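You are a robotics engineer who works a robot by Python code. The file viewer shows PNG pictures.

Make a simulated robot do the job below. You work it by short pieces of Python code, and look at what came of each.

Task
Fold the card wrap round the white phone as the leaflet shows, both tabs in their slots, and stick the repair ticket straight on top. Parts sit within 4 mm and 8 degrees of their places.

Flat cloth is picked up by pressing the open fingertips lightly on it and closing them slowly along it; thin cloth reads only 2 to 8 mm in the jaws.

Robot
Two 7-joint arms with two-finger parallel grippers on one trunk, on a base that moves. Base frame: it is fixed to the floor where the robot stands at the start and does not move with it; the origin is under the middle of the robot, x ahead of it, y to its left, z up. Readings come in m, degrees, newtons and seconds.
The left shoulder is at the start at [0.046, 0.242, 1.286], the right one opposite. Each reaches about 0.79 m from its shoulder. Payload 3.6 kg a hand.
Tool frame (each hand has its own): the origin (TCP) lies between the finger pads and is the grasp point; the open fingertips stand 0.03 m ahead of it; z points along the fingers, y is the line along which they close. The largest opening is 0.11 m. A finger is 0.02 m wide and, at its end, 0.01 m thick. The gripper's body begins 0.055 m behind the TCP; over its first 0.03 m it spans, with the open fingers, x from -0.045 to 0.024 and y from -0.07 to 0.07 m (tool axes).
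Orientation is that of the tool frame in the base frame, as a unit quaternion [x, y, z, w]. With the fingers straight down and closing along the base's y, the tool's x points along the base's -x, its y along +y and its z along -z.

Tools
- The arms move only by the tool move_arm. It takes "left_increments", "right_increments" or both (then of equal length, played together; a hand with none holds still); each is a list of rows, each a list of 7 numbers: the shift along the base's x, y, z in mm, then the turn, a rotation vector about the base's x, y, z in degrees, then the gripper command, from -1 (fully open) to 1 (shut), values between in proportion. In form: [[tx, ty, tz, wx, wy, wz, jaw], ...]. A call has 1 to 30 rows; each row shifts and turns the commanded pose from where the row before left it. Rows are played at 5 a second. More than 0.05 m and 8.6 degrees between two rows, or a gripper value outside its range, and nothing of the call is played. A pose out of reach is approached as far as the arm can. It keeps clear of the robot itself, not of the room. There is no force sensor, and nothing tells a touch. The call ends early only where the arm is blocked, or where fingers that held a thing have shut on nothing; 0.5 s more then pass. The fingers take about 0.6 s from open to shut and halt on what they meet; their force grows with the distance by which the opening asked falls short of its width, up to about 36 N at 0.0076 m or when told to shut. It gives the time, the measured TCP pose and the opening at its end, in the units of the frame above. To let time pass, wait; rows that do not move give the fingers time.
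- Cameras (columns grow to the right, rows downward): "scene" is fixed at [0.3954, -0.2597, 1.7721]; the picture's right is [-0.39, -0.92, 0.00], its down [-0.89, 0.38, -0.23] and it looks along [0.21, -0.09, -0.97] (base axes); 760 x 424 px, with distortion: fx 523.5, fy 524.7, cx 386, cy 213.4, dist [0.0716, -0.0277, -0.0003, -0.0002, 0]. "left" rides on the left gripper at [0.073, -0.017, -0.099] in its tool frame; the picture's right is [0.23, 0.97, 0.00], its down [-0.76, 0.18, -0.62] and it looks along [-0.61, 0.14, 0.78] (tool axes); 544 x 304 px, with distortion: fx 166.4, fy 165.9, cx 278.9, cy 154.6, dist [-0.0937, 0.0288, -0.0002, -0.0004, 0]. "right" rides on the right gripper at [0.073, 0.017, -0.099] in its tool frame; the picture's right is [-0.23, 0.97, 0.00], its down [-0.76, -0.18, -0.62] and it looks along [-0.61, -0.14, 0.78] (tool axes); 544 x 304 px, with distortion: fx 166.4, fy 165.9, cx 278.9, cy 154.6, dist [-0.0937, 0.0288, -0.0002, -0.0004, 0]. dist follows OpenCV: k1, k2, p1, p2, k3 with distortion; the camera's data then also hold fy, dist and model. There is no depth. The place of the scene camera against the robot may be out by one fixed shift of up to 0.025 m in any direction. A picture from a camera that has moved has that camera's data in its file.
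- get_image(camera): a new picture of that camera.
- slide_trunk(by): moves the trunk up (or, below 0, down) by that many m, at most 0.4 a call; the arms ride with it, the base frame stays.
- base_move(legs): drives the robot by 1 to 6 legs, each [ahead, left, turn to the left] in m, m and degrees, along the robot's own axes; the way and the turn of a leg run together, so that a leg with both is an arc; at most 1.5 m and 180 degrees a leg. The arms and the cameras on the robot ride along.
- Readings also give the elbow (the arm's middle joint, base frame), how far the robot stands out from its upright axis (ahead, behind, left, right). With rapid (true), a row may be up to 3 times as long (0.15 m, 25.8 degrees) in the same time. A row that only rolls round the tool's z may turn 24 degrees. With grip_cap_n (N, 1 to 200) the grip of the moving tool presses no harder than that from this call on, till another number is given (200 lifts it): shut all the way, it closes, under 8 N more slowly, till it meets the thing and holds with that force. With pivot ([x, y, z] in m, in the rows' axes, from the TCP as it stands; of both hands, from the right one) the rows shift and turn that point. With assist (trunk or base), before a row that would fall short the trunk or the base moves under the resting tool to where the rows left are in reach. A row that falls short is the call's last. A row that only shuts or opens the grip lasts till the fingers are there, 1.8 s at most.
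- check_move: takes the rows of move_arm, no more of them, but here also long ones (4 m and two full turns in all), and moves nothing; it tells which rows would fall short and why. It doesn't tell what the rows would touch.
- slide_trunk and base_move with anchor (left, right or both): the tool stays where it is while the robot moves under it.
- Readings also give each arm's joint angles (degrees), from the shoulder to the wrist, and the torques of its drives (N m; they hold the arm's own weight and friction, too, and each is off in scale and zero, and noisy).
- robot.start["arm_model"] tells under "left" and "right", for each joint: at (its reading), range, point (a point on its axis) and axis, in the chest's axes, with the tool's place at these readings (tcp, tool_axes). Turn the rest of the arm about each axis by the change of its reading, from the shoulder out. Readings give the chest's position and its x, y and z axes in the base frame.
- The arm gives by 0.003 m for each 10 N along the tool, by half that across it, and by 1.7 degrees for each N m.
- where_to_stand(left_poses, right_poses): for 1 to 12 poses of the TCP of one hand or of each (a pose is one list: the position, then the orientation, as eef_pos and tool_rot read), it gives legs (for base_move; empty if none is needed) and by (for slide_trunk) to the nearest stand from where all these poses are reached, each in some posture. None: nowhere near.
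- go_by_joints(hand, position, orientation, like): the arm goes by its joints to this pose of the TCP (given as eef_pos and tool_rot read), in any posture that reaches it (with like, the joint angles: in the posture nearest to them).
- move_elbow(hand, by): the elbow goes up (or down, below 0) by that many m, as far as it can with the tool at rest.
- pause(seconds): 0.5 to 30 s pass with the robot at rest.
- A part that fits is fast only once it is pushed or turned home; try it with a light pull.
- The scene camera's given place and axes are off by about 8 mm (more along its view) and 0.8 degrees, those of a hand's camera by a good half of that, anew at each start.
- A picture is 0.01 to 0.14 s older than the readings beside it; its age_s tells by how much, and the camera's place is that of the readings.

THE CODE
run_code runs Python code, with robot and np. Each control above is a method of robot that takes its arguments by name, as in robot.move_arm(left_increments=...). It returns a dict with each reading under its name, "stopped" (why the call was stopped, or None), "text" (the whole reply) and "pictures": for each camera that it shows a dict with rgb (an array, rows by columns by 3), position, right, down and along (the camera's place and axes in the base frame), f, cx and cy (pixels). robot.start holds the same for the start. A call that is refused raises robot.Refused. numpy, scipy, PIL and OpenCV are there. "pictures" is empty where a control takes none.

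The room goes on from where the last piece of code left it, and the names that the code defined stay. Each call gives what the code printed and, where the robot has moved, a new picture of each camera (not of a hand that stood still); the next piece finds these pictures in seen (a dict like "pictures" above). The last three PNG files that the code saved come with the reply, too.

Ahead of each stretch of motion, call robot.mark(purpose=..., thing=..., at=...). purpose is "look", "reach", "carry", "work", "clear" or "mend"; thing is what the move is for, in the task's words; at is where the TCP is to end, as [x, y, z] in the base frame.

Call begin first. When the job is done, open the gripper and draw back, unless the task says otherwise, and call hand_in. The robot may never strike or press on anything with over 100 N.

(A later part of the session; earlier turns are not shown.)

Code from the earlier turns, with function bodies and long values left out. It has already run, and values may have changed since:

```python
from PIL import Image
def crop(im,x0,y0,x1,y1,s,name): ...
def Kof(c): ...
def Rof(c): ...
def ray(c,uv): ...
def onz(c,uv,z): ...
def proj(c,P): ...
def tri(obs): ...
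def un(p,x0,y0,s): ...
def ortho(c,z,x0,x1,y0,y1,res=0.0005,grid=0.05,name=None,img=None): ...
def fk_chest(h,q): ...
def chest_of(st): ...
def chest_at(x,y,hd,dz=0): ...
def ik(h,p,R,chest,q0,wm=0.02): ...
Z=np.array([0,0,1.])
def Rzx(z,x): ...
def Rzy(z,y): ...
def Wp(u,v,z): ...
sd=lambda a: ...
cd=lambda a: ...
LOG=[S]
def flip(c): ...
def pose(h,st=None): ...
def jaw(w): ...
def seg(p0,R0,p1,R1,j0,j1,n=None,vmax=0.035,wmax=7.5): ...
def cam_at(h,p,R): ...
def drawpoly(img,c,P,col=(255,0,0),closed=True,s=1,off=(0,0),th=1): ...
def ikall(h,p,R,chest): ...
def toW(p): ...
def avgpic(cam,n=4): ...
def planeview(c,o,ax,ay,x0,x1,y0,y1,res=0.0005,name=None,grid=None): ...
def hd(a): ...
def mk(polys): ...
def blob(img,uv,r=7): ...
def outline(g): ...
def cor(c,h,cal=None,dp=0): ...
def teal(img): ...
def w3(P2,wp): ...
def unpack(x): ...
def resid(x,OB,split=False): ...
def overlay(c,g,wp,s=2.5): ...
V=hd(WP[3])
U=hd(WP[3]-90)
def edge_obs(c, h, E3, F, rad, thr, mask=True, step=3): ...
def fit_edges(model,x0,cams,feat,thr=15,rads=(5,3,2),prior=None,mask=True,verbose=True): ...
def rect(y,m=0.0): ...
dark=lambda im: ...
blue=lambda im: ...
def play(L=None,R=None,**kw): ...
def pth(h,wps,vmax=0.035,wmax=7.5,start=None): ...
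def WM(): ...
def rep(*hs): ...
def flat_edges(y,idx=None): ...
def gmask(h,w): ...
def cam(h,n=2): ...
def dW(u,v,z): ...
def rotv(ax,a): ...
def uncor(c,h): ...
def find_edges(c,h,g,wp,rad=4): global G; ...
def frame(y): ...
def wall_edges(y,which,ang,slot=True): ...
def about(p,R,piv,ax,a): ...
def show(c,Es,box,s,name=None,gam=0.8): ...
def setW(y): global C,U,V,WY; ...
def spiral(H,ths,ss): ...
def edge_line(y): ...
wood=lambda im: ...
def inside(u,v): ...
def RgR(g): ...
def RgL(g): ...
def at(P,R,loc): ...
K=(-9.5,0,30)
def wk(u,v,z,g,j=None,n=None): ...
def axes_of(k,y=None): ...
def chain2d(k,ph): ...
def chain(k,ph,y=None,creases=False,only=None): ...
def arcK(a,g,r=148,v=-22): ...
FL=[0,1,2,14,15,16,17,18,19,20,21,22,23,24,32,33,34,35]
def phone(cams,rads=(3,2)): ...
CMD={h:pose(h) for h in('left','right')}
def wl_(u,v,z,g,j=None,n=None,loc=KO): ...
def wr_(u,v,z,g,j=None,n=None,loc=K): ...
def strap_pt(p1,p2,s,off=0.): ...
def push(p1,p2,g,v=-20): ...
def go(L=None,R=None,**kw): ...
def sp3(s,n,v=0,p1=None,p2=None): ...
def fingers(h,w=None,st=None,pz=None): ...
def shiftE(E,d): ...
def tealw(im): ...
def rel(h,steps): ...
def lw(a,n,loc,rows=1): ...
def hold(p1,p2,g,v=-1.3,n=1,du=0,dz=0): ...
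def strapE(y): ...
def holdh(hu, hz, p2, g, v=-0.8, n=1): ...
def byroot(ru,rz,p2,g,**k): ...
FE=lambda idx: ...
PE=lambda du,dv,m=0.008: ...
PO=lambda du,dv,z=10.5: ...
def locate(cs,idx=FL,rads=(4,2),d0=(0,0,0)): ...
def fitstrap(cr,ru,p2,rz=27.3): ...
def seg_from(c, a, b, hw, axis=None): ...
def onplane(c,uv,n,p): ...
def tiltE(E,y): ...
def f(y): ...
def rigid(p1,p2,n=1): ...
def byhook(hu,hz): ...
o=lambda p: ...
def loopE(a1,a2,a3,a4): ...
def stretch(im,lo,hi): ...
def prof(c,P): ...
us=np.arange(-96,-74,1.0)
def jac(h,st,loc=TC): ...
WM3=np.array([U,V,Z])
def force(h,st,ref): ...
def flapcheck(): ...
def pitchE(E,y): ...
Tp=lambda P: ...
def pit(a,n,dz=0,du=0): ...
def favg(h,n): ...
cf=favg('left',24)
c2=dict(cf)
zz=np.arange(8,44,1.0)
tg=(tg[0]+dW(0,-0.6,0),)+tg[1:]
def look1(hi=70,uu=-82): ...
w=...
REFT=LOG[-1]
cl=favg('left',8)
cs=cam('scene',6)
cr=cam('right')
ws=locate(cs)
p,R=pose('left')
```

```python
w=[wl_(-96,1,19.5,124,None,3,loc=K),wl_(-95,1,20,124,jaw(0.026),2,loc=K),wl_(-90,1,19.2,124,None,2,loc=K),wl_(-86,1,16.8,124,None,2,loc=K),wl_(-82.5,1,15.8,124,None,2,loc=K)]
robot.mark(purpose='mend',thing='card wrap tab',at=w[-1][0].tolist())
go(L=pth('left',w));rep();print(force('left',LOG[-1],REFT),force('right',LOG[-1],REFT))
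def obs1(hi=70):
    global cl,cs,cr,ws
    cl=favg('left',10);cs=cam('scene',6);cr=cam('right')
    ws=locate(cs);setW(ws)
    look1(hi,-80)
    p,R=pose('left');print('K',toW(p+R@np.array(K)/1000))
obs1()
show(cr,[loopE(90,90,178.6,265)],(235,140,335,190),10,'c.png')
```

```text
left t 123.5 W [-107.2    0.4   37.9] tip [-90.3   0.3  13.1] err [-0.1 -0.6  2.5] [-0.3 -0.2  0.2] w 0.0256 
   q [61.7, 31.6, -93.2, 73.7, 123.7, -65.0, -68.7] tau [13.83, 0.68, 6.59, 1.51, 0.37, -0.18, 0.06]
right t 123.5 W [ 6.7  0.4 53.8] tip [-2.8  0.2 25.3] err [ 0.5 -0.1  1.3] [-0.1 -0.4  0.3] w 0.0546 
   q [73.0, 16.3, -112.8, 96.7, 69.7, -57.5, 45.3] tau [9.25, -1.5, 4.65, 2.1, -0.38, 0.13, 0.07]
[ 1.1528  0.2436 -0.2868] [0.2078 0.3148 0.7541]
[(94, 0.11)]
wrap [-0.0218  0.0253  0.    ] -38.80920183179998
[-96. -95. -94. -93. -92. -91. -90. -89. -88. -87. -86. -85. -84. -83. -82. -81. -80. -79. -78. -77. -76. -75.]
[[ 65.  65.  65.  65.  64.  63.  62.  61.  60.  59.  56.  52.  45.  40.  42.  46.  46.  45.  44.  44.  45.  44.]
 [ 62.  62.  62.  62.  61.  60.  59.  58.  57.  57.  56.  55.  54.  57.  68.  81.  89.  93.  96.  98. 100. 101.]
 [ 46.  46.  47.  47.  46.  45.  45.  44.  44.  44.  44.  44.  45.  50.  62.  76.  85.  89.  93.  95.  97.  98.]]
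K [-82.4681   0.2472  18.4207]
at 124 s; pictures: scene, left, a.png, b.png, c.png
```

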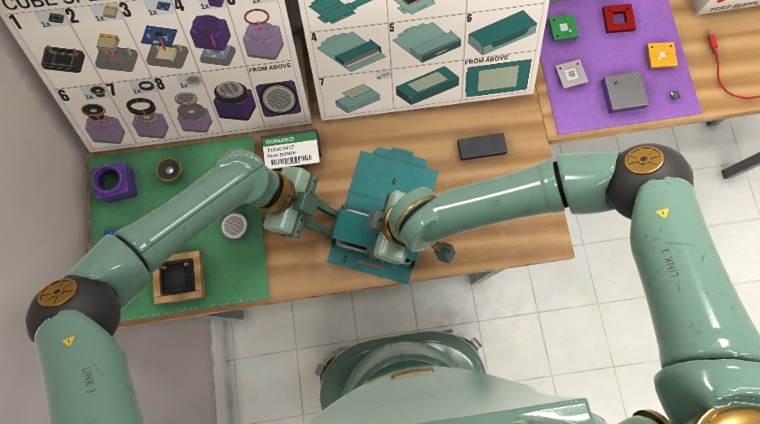

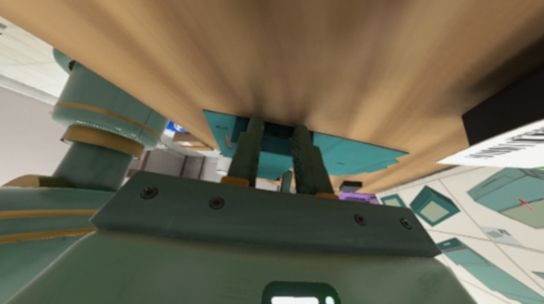

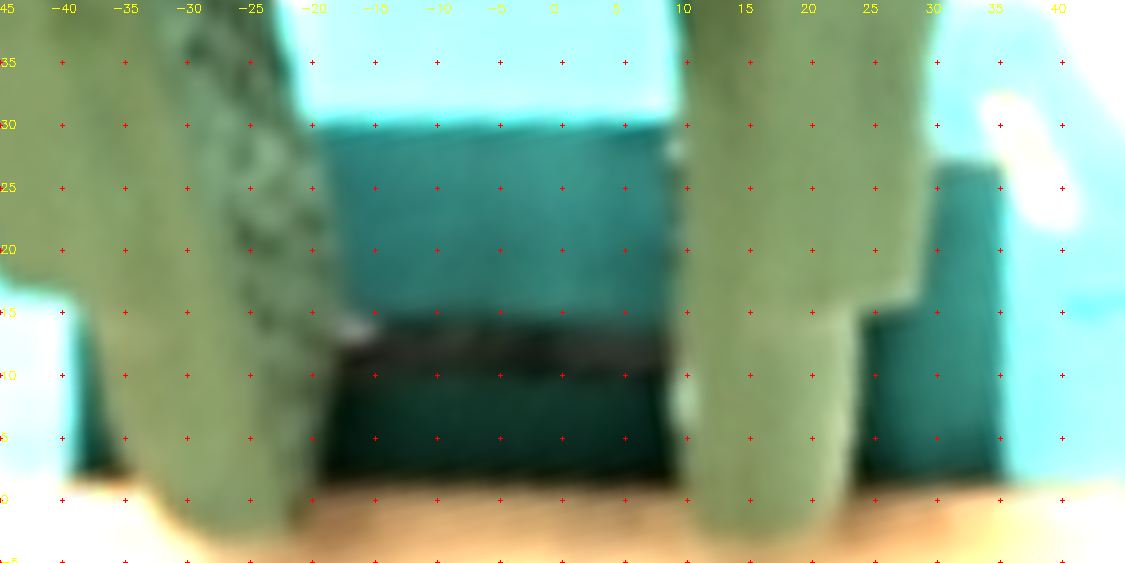

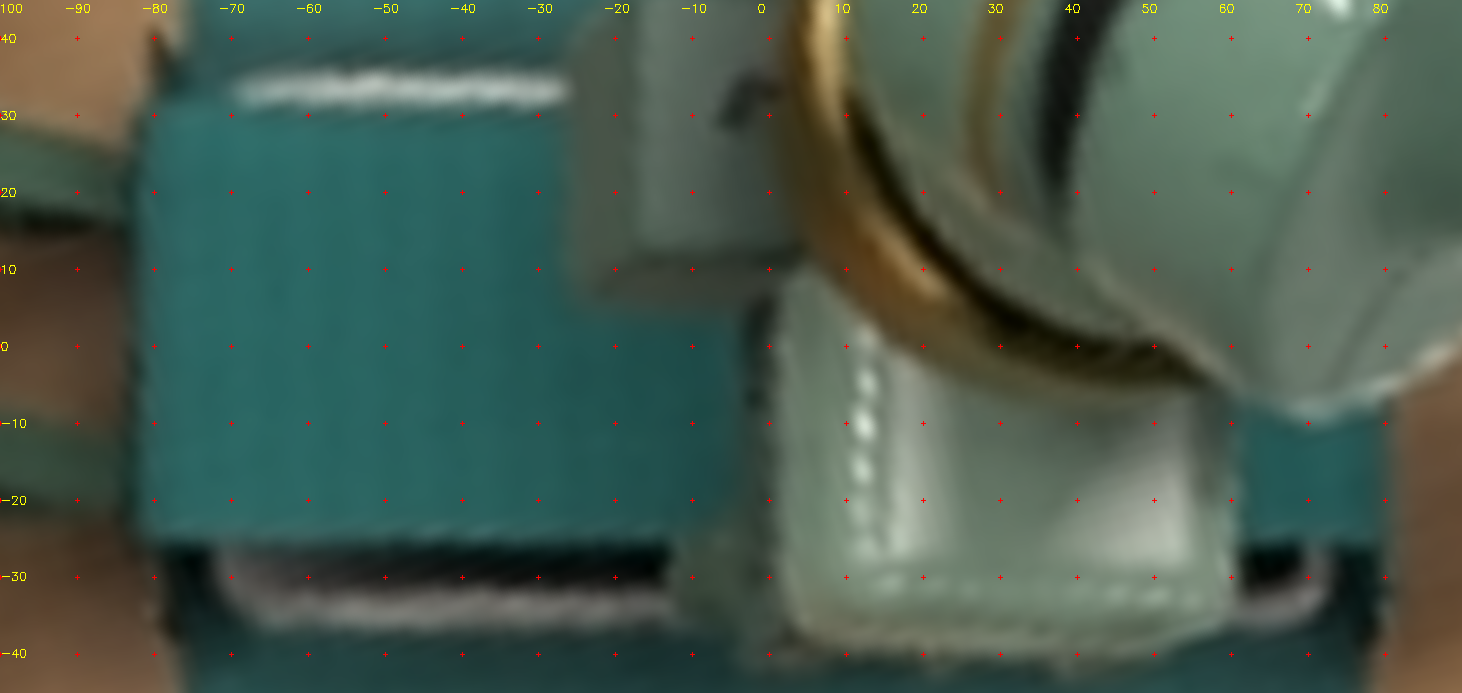

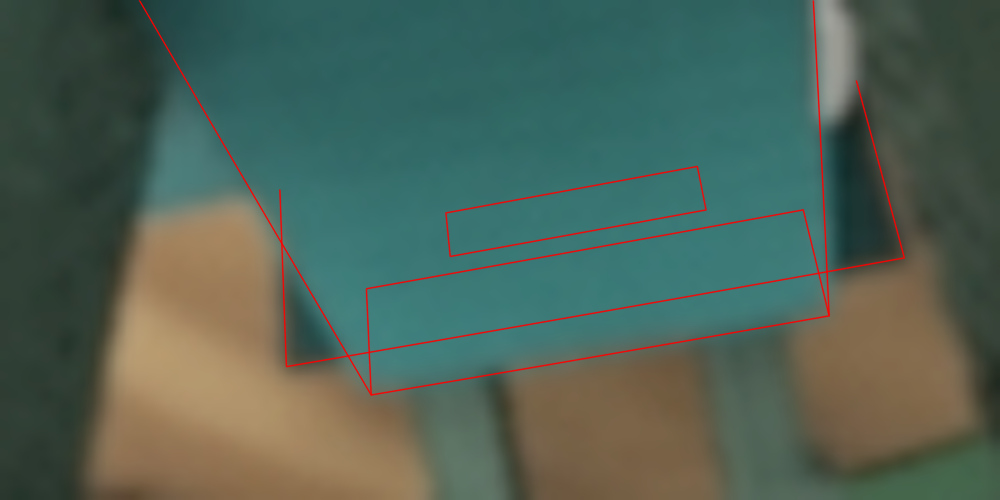

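```python
robot.mark(purpose='work',thing='card wrap tab',at=(CMD['left'][0]+dW(5,0,-4)).tolist())
def stat():
    p,R=pose('left');fl=force('left',LOG[-1],REFT);print(round(LOG[-1]['t'],1),'K',toW(p+R@np.array(K)/1000).round(1),'errL',(WM3@(p-CMD['left'][0])*1000).round(1),'FL',fl.round(1),'R',toW(pose('right')[0]).round(1),'FR',force('right',LOG[-1],REFT).round(1));return fl
tg=rigid(*byhook(-81.4,27.0),n=3);tg=(tg[0]+dW(0,-0.6,-2.5),)+tg[1:]
go(L=rel('left',[(0.3,0,-4.0,3)]),R=pth('right',[tg]));stat()
for k in range(2):
    go(L=rel('left',[(1.8,0,0,1)]))
    if stat()[0]>7: break
obs1()
show(cr,[loopE(90,90,180,270)],(235,140,335,190),10,'c.png')
```

```text
124.4 K [-83.2   0.3  14.3] errL [-1.1 -0.6  2.4] FL [ 1.8  0.9 -1.1] R [ 5.1 -0.7 52.8] FR [-4.2 -0.2 -5.7]
124.9 K [-83.1  -0.1  14.1] errL [-2.7 -0.9  2.3] FL [ 5.5  0.2 -1.1] R [ 5.  -0.6 52.8] FR [-4.6  0.  -5.5]
125.4 K [-81.7  -0.7  14.4] errL [-3.1 -1.6  2.6] FL [ 7.2  0.8 -1.2] R [ 5.  -0.6 52.8] FR [-4.4 -0.1 -5. ]
[(94, 0.12)]
wrap [-0.1171  0.0626  0.    ] -38.754373925350265
[-96. -95. -94. -93. -92. -91. -90. -89. -88. -87. -86. -85. -84. -83. -82. -81. -80. -79. -78. -77. -76. -75.]
[[63. 63. 63. 63. 63. 63. 62. 61. 60. 59. 57. 54. 50. 47. 47. 47. 47. 45. 44. 43. 43. 43.]
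 [61. 61. 61. 61. 62. 61. 60. 59. 59. 58. 57. 56. 56. 60. 67. 76. 84. 89. 92. 95. 98. 99.]
 [46. 46. 46. 47. 47. 47. 46. 46. 45. 45. 44. 44. 46. 50. 60. 70. 79. 85. 89. 92. 94. 96.]]
K [-81.5705  -0.6364  14.38  ]
at 125 s; pictures: scene, left, a.png, b.png, c.png
```

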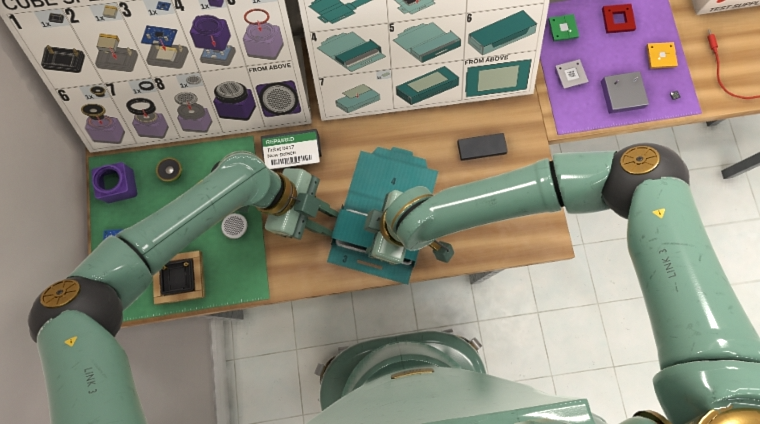

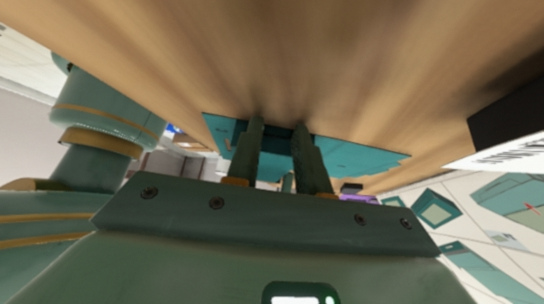

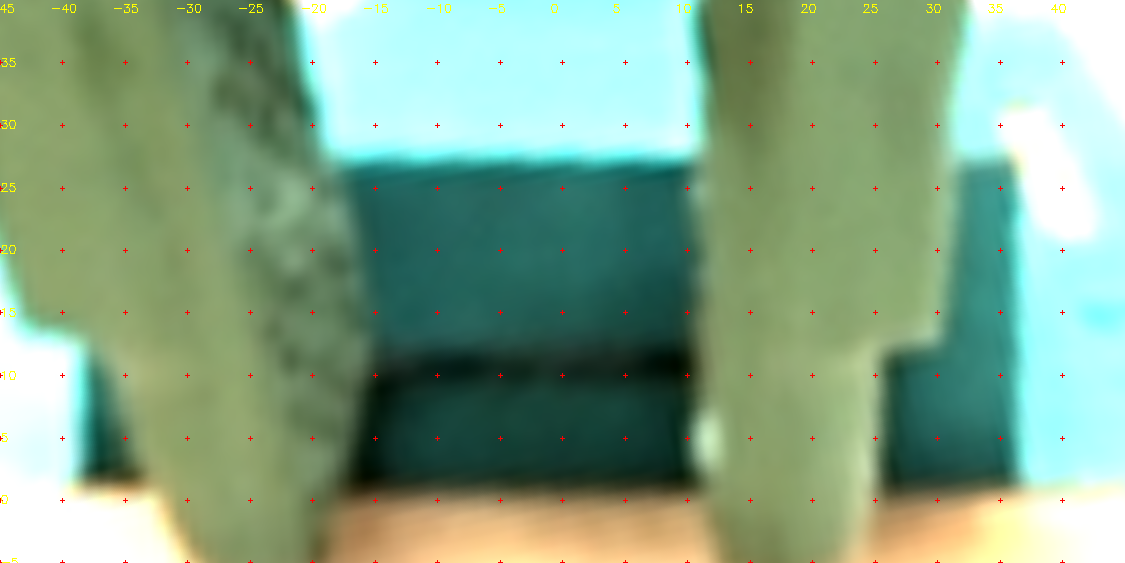

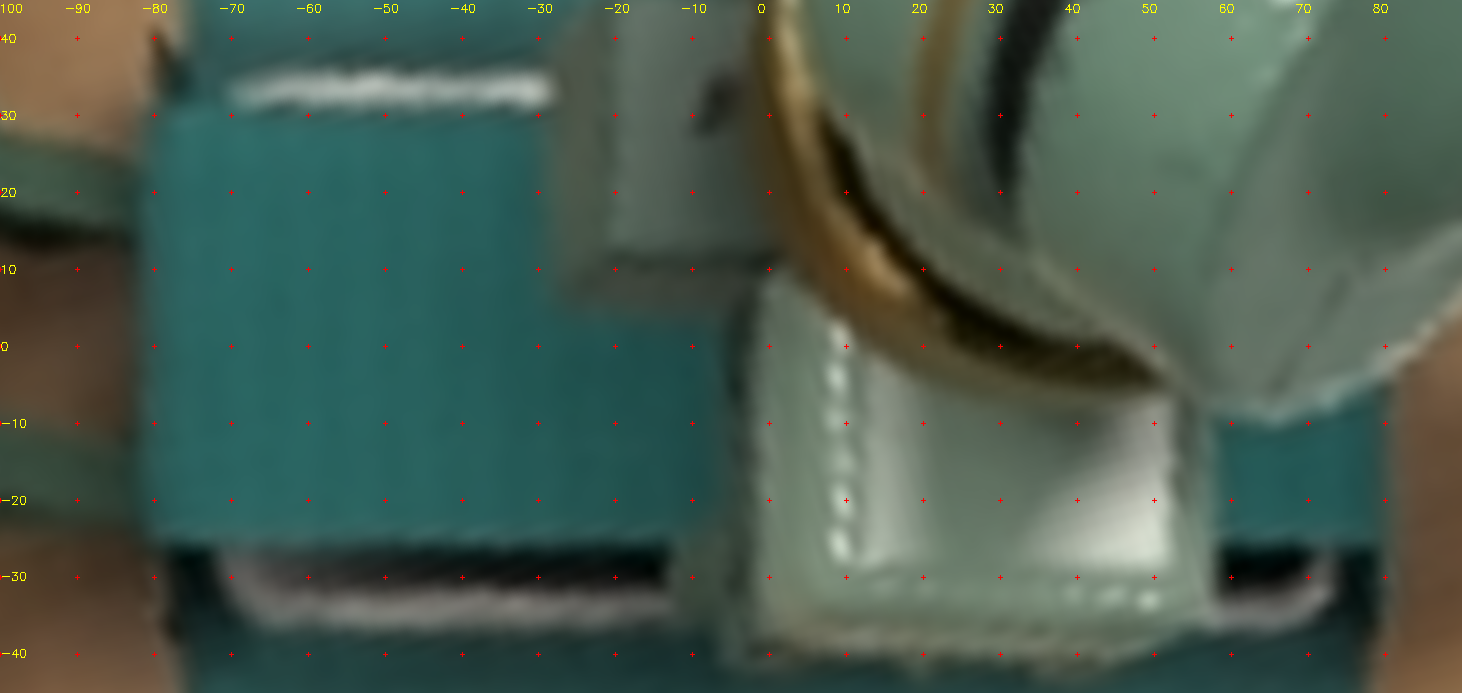

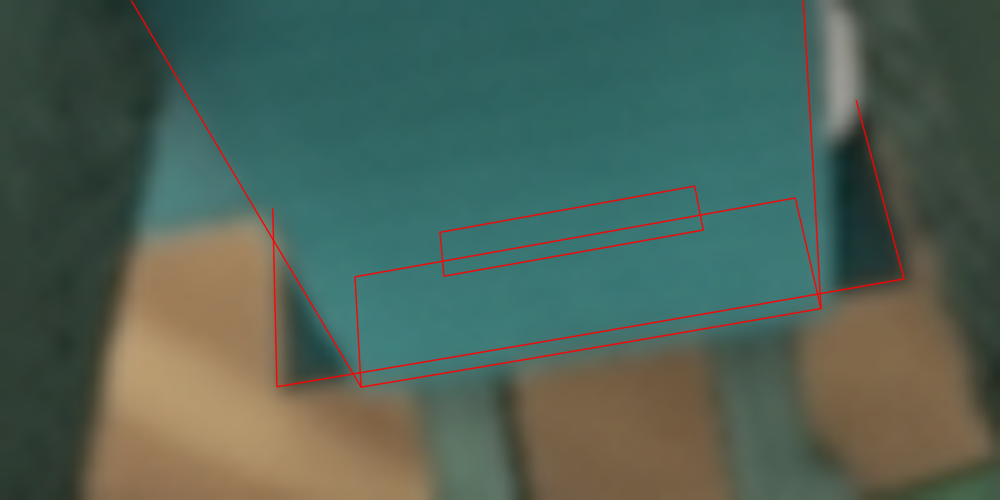

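```python
go(L=rel('left',[(3.5,0.5,-0.5,2),(0,0,0,3)]));stat()
obs1()
show(cr,[loopE(90,90,180,270)],(235,140,335,190),10,'c.png')
```

```text
126.5 K [-82.2   1.   14.6] errL [-7.1 -0.5  3.5] FL [11.3  1.2 -0.9] R [ 5.1 -0.7 52.8] FR [-6.1 -0.2 -6.6]
[(94, 0.12)]
wrap [-0.0168  0.0073  0.    ] -38.762130981360265
[-96. -95. -94. -93. -92. -91. -90. -89. -88. -87. -86. -85. -84. -83. -82. -81. -80. -79. -78. -77. -76. -75.]
[[61. 61. 61. 61. 60. 60. 59. 58. 56. 55. 52. 50. 46. 43. 44. 46. 46. 44. 43. 43. 43. 43.]
 [58. 58. 59. 59. 58. 58. 58. 56. 55. 54. 52. 52. 52. 56. 64. 75. 82. 87. 91. 94. 96. 98.]
 [44. 44. 45. 45. 45. 45. 44. 43. 42. 41. 41. 41. 42. 47. 57. 69. 78. 84. 87. 91. 93. 95.]]
K [-82.2112   0.9413  14.6259]
at 127 s; pictures: scene, a.png, b.png, c.png
```

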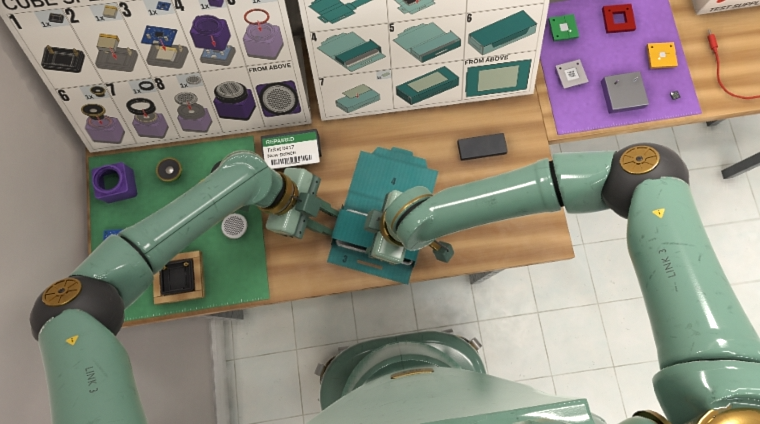

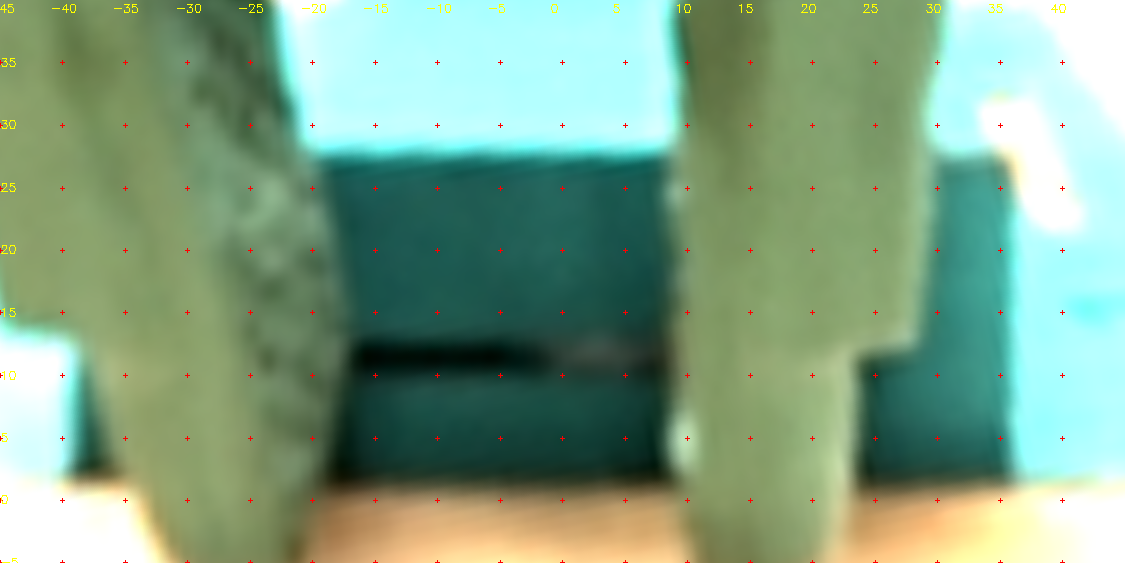

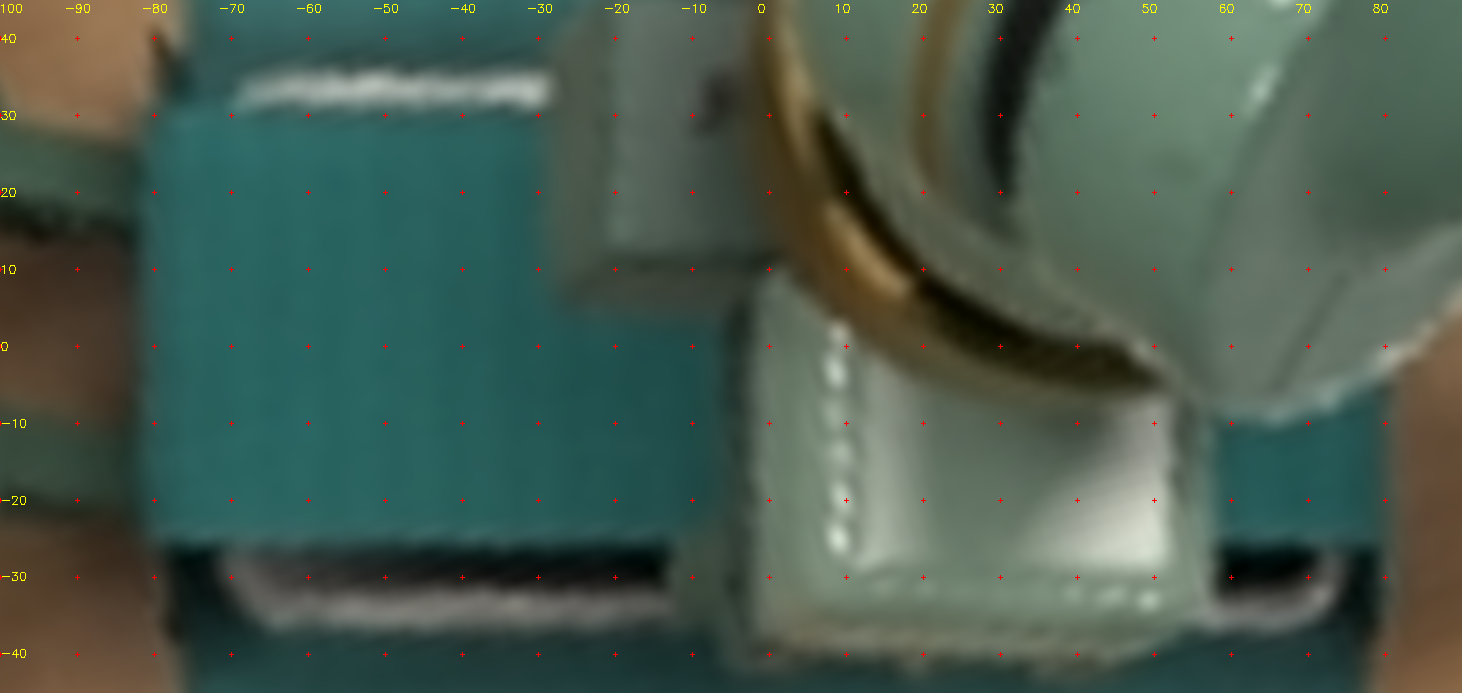

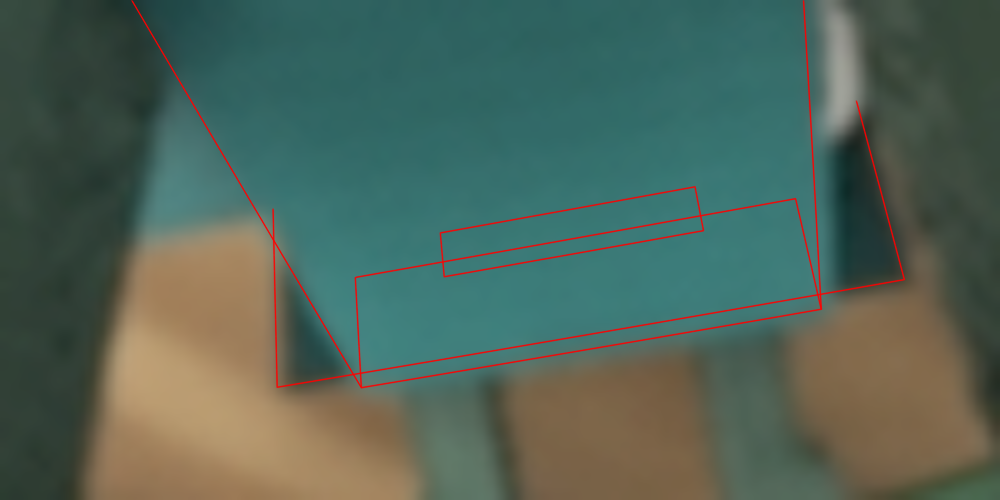

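```python
robot.mark(purpose='clear',thing='card wrap tab',at=(CMD['left'][0]+dW(-20,0,1)).tolist())
go(L=rel('left',[(-10,0,1.5,2),(-10,0,0,3,jaw(0.09))]));stat()
obs1(90)
a1=np.array(Image.open('a.png'))
st=robot.pause(seconds=3);LOG.append(st)
obs1(90)
Image.fromarray(np.vstack([a1,np.array(Image.open('a.png'))])).save('a.png')
```

```text
128.4 K [-95.2   2.1  16.5] errL [-0.3  0.8  3.7] FL [-0.3  0.2  0.8] R [ 4.5 -0.7 52.8] FR [-3.1  0.1 -5.2]
[(94, 0.11)]
wrap [-0.446  0.015  0.   ] -38.7040549417053
[-96. -95. -94. -93. -92. -91. -90. -89. -88. -87. -86. -85. -84. -83. -82. -81. -80. -79. -78. -77. -76. -75.]
[[126. 125. 124. 123. 121. 120. 118. 116. 114. 112. 109. 106. 100.  91.  78.  65.  55.  49.  47.  46.  46.  45.]
 [ 97.  97.  96.  95.  94.  93.  92.  90.  89.  88.  87.  87.  88.  89.  88.  88.  90.  93.  97. 101. 103. 103.]
 [ 69.  69.  69.  69.  68.  68.  67.  66.  65.  65.  65.  67.  70.  73.  75.  78.  83.  88.  94.  97. 100. 100.]]
K [-94.7527   2.1878  16.5486]
[(94, 0.12)]
wrap [-0.141   0.0158  0.    ] -38.70348394179262
[-96. -95. -94. -93. -92. -91. -90. -89. -88. -87. -86. -85. -84. -83. -82. -81. -80. -79. -78. -77. -76. -75.]
[[126. 125. 124. 123. 121. 119. 117. 115. 113. 111. 109. 105. 100.  91.  78.  65.  55.  49.  47.  46.  46.  45.]
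 [ 97.  97.  96.  95.  94.  93.  92.  90.  89.  88.  87.  87.  88.  89.  88.  88.  90.  93.  97. 101. 103. 103.]
 [ 69.  69.  69.  69.  68.  67.  67.  66.  65.  65.  65.  67.  70.  73.  76.  78.  83.  89.  93.  97.  99. 100.]]
K [-94.6272   2.0324  16.3486]
at 131 s; pictures: scene, left, b.png, a.png
```

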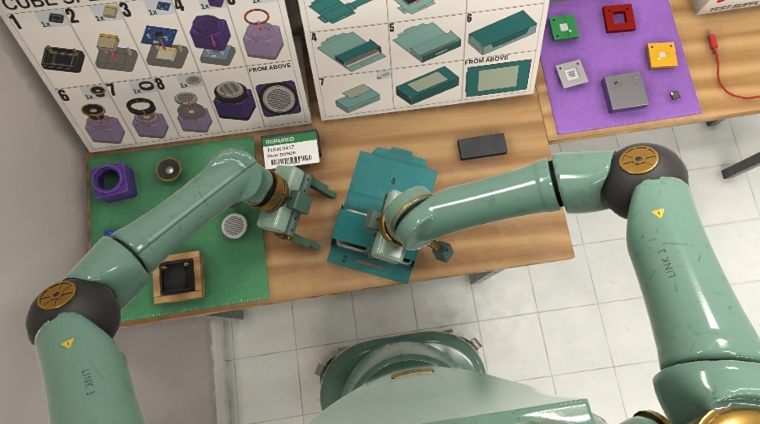

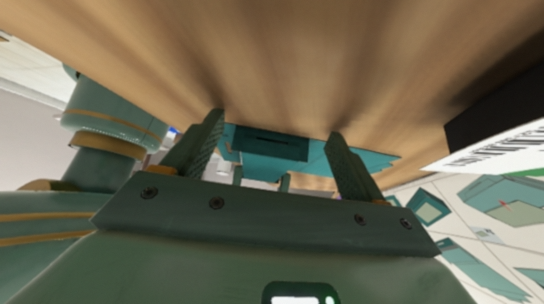

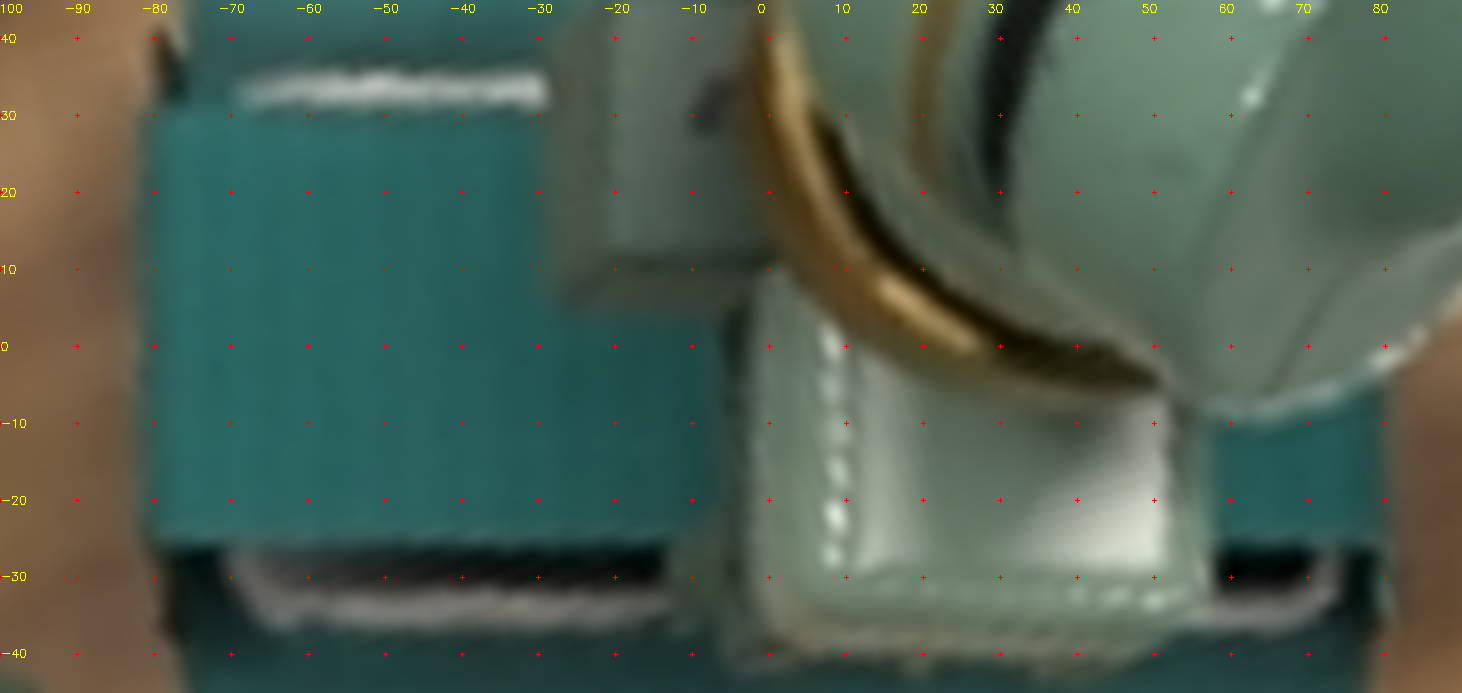

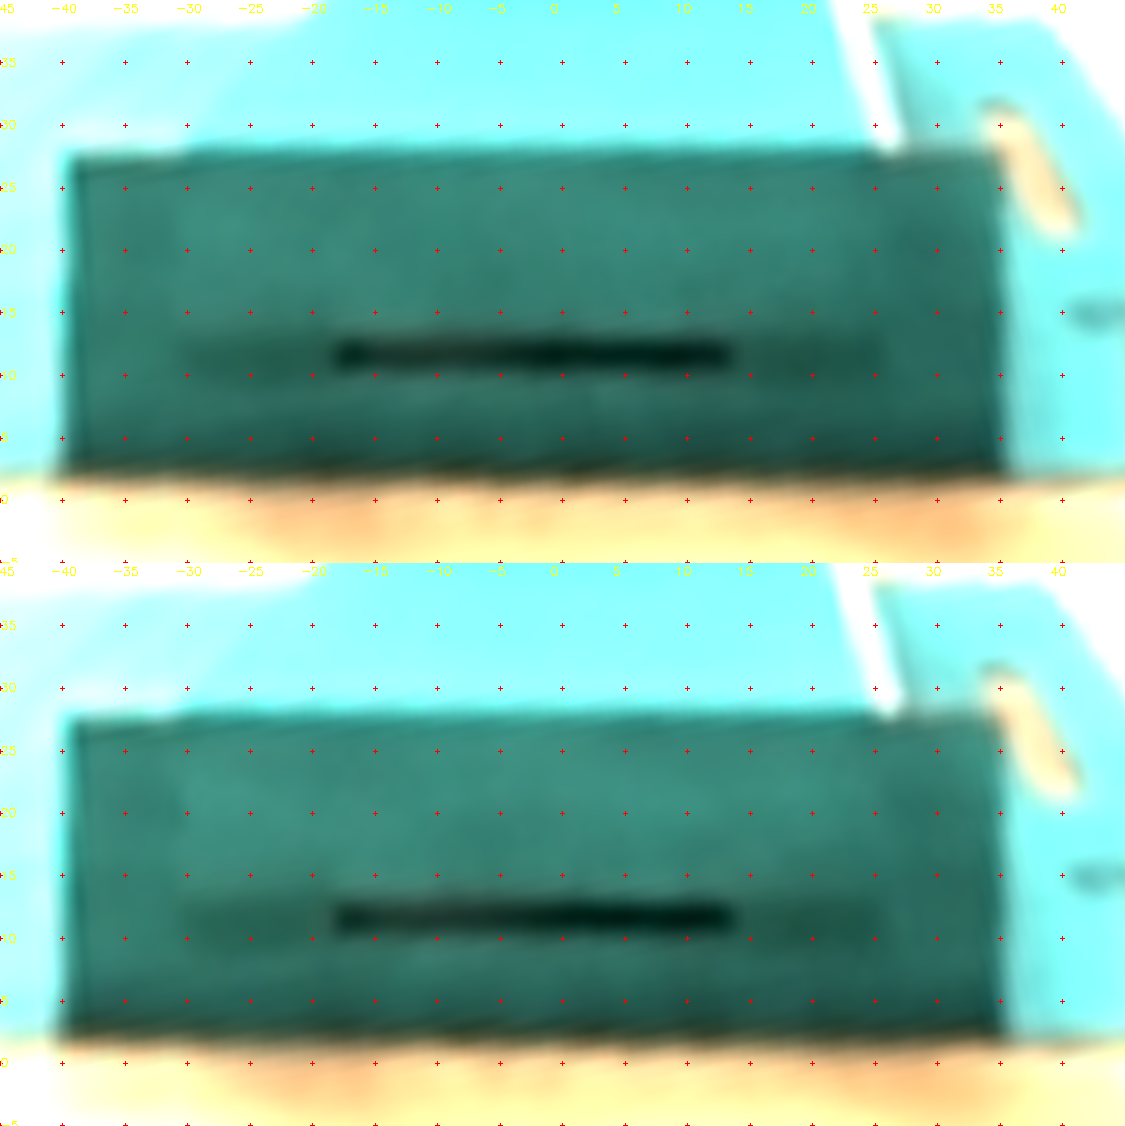

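```python
p,R=CMD['right'];print(toW(p))
PIT=(p+dW(0.5,0,2.3),R.copy(),Wp(78.5,0,0))
def pit(a,n,dz=0,du=0):
    p,R=about(PIT[0],PIT[1],PIT[2],V,a);return (p+dW(du,0,dz),R,None,n)
wl=[wl_(-88,2,14.5,140,-1,6,loc=K)]
robot.mark(purpose='work',thing='card wrap',at=pit(9.5,1)[0].tolist())
go(L=pth('left',wl),R=pth('right',[pit(9.5,6)]));rep()
cl=favg('left',8);cs=cam('scene',4);cr=cam('right')
yp=fit_edges(lambda y:pitchE(FE(FL),y),np.array([0,0,0,9.5]),[('scene',cs)],teal,rads=(3,2),prior=np.array([10,10,3,0.3]));print(yp)
M=rotv(Z,yp[2])@rotv(V,yp[3]);o_=Wp(78.5,0,0)
c2=dict(cl);c2['rgb']=stretch(cl['rgb'],0,110)
planeview(c2,Tp(Wp(-79.25,0,0)),-M@V,M@Z,-0.045,0.045,-0.008,0.038,0.00008,'a.png',0.005)
planeview(cs,Tp(Wp(0,0,12)),M@U,M@V,-0.10,0.09,-0.075,0.05,0.00013,'b.png',0.01)
print(toW(cl['position']))
```

```text
[ 5.5191  0.3833 48.0954]
left t 133.1 W [-117.4    2.8   27.5] tip [-94.3   2.8   8.3] err [-0.3  0.8  1. ] [ 0.1 -0.2 -0.1] w 0.1096 
   q [53.7, 27.6, -82.0, 55.4, 143.8, -79.0, -87.0] tau [14.28, 2.4, 5.74, 1.51, 0.42, -0.27, 0.09]
right t 133.1 W [15.1  0.6 61.9] tip [ 1.8  0.4 35. ] err [-0.3  0.2  0.2] [-0.1 -0.4  0.4] w 0.0546 
   q [70.3, 22.7, -110.6, 102.4, 58.8, -51.8, 46.1] tau [9.2, -1.49, 4.67, 2.58, -0.13, 0.49, 0.04]
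[(85, 0.15)]
[ 0.7135 -0.0358  0.1288  9.3945]
[-236.9468  -10.6002   36.3556]
at 133 s; pictures: scene, right, left, a.png, b.png
```

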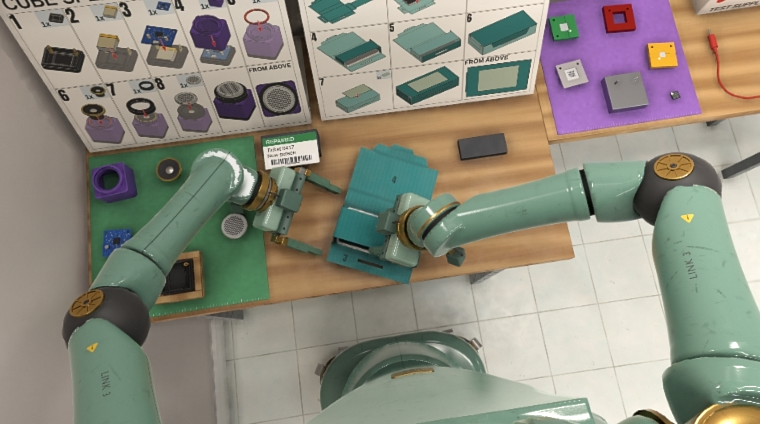

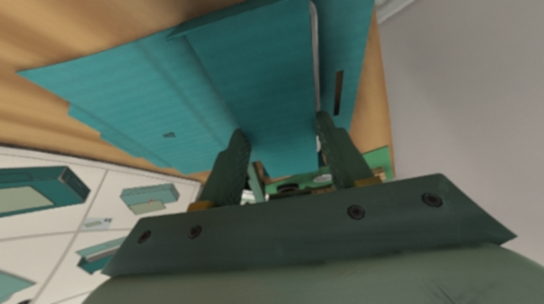

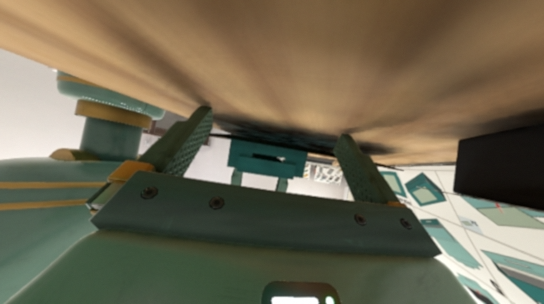

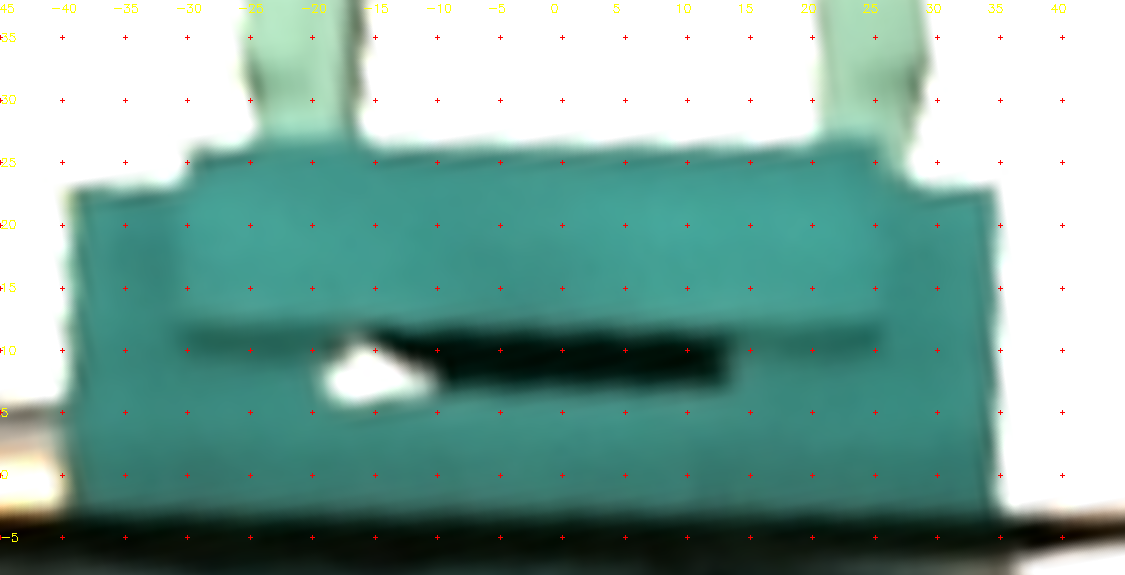

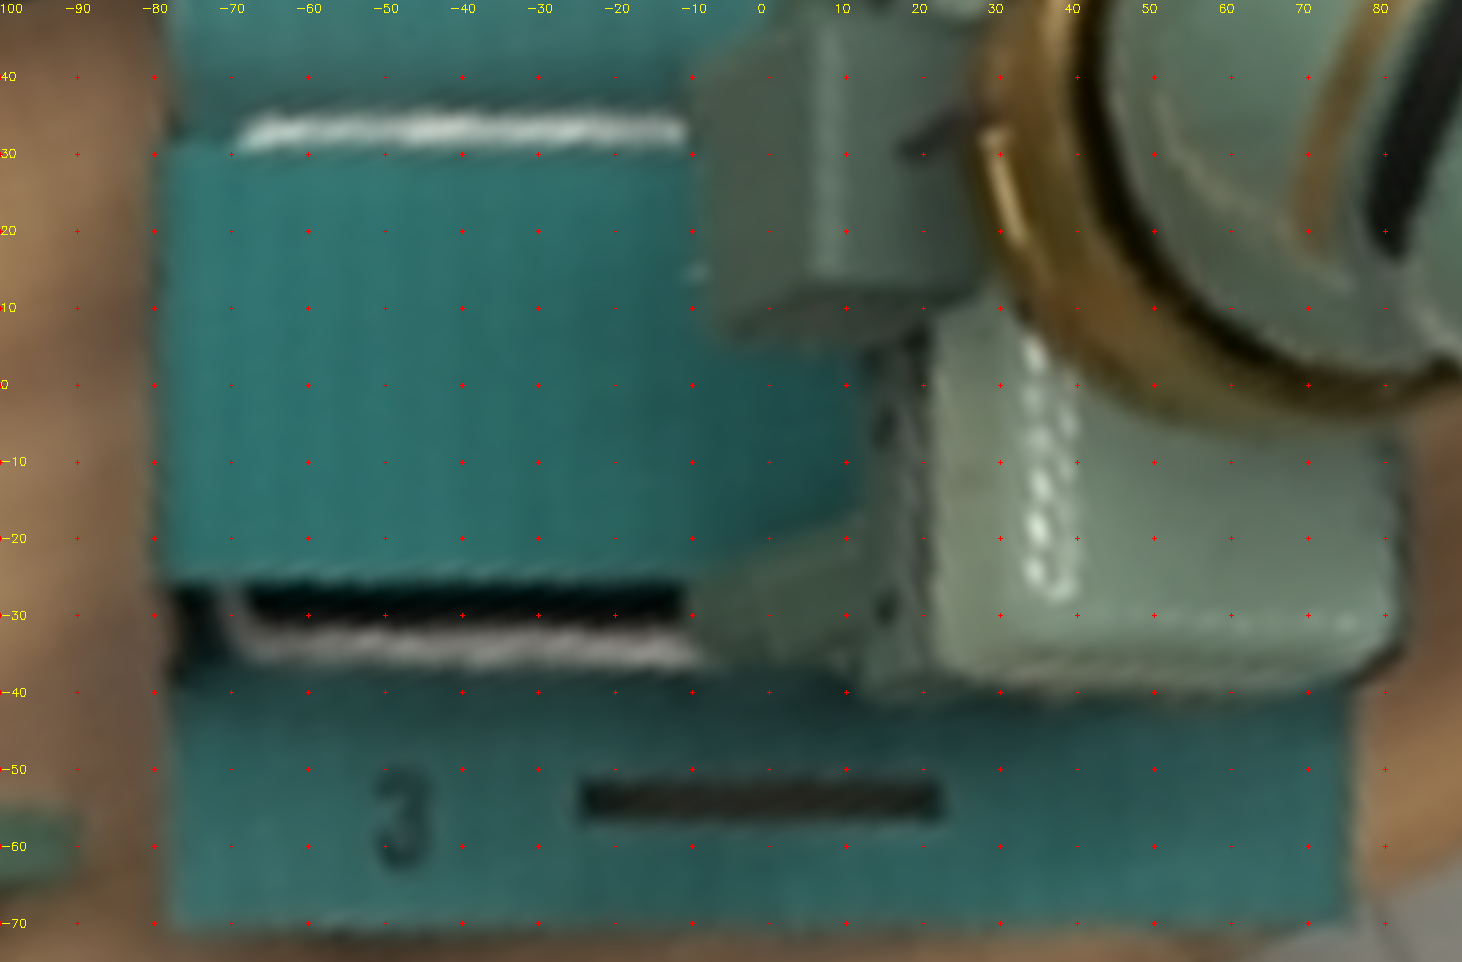

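```python
w=[wl_(-67,2.2,14.5,140,-1,3,loc=K),wl_(-64.5,2.2,23,140,-1,4,loc=K)]
robot.mark(purpose='work',thing='card wrap wall 3',at=w[-1][0].tolist())
REFT=LOG[-1]
go(L=pth('left',w),R=pth('right',[pit(9.5,3),pit(9.2,4,-1.5)]));stat()
cl=cam('left',4);cs=cam('scene',3);cr=cam('right')
E=pitchE(loopE(90,90,180,270)+chain(3,[28])+chain(4,[28]*4),[0.7,0,0,8.8])
show(cl,[E,fingers('left')],(150,60,470,240),4,'a.png',0.7);show(cs,[E],(280,120,460,290),6,'c.png')
```

```text
134.6 K [-68.    2.5  22.3] errL [-3.4  0.2 -0.5] FL [ 5.8 -1.6  5.9] R [15.4  0.9 63.5] FR [-3.4  2.  -5.5]
at 135 s; pictures: scene, left, a.png, c.png
```

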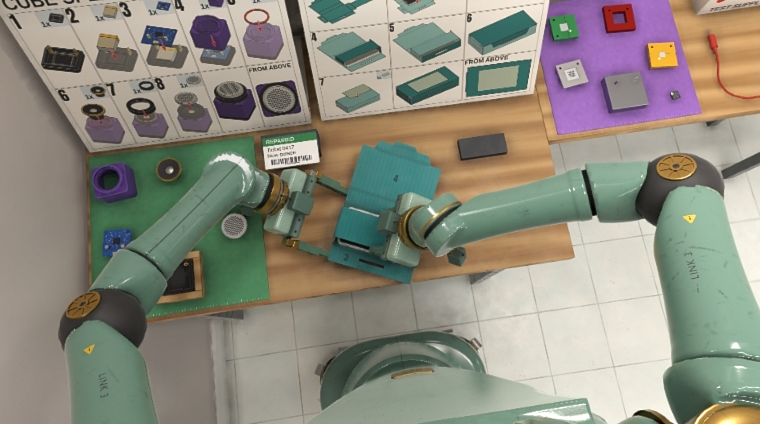

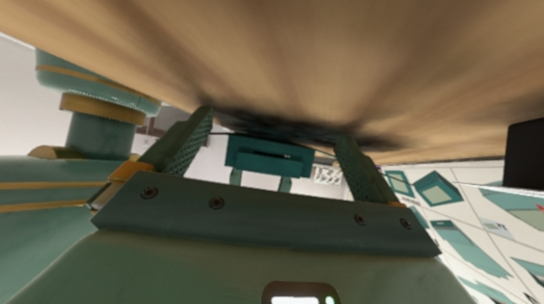

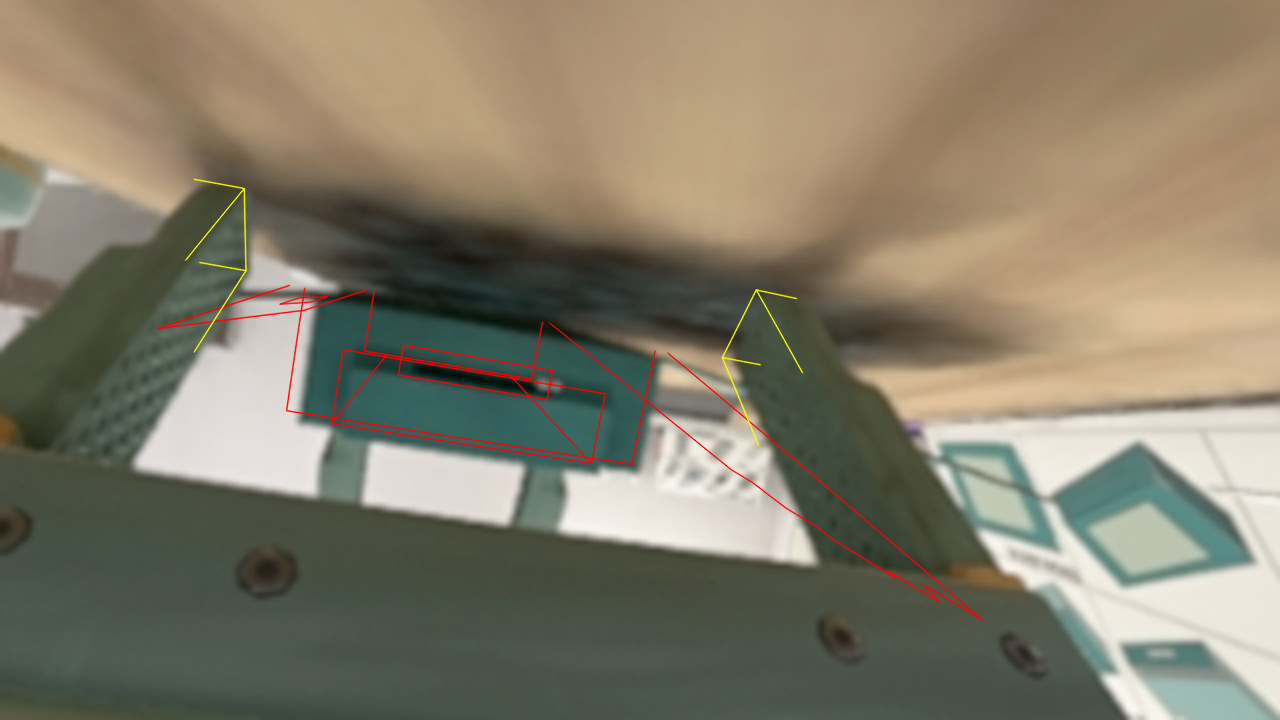

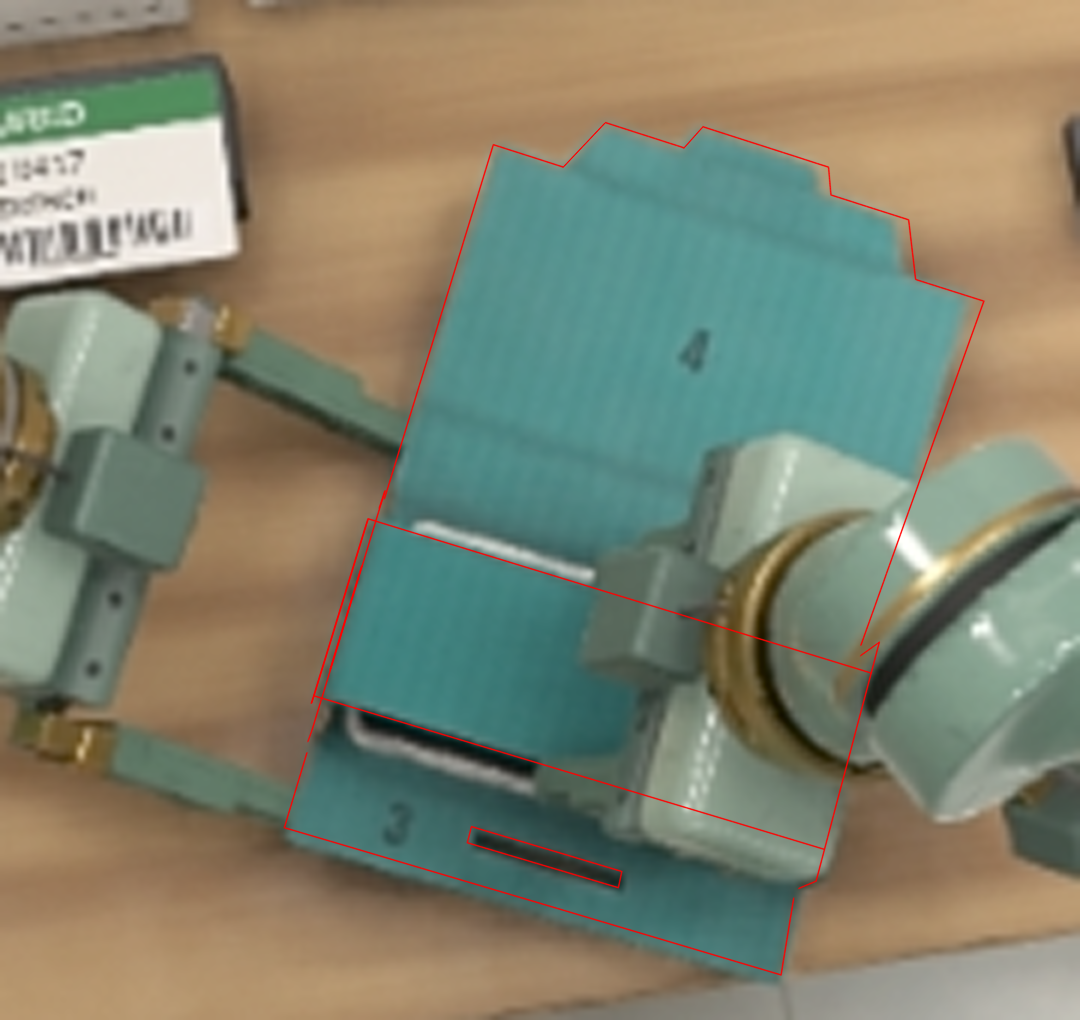

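```python
w=[wl_(-63.5,2.7,29,140,jaw(0.107),3,loc=K),wl_(-62.5,2.7,32,140,jaw(0.100),3,loc=K)]
go(L=pth('left',w),R=pth('right',[pit(7.0,6,-4.0)]));stat();rep()
cl=cam('left',4);cs=cam('scene',3);cr=cam('right')
E=pitchE(loopE(90,90,180,270)+chain(3,[55])+chain(4,[55]*4),[2,0,0,8])
show(cl,[E,fingers('left')],(150,60,470,240),4,'a.png',0.7);show(cs,[E],(280,120,460,290),6,'c.png')
```

```text
136.5 K [-63.4   4.3  34.5] errL [-0.9  1.5  2.5] FL [-0.1  0.3  0.6] R [11.9  1.  57.5] FR [ 1.  -0.5 -1.2]
left t 136.5 W [-92.5   4.2  46.5] tip [-69.6   4.3  27.2] err [-0.9  1.5  2.5] [ 0.2  0.1 -0. ] w 0.0988 
   q [55.4, 29.4, -84.7, 64.2, 141.3, -73.3, -82.5] tau [14.05, 1.07, 6.57, 1.15, 0.48, -0.35, 0.06]
right t 136.5 W [11.9  1.  57.5] tip [-0.2  0.9 30. ] err [-0.8  0.7  2.6] [-0.1 -0.4  0.4] w 0.0546 
   q [70.9, 20.5, -111.3, 100.2, 62.1, -53.4, 45.5] tau [7.98, -1.23, 3.85, 2.85, -0.07, 0.33, 0.09]
at 137 s; pictures: scene, right, left, a.png, c.png
```

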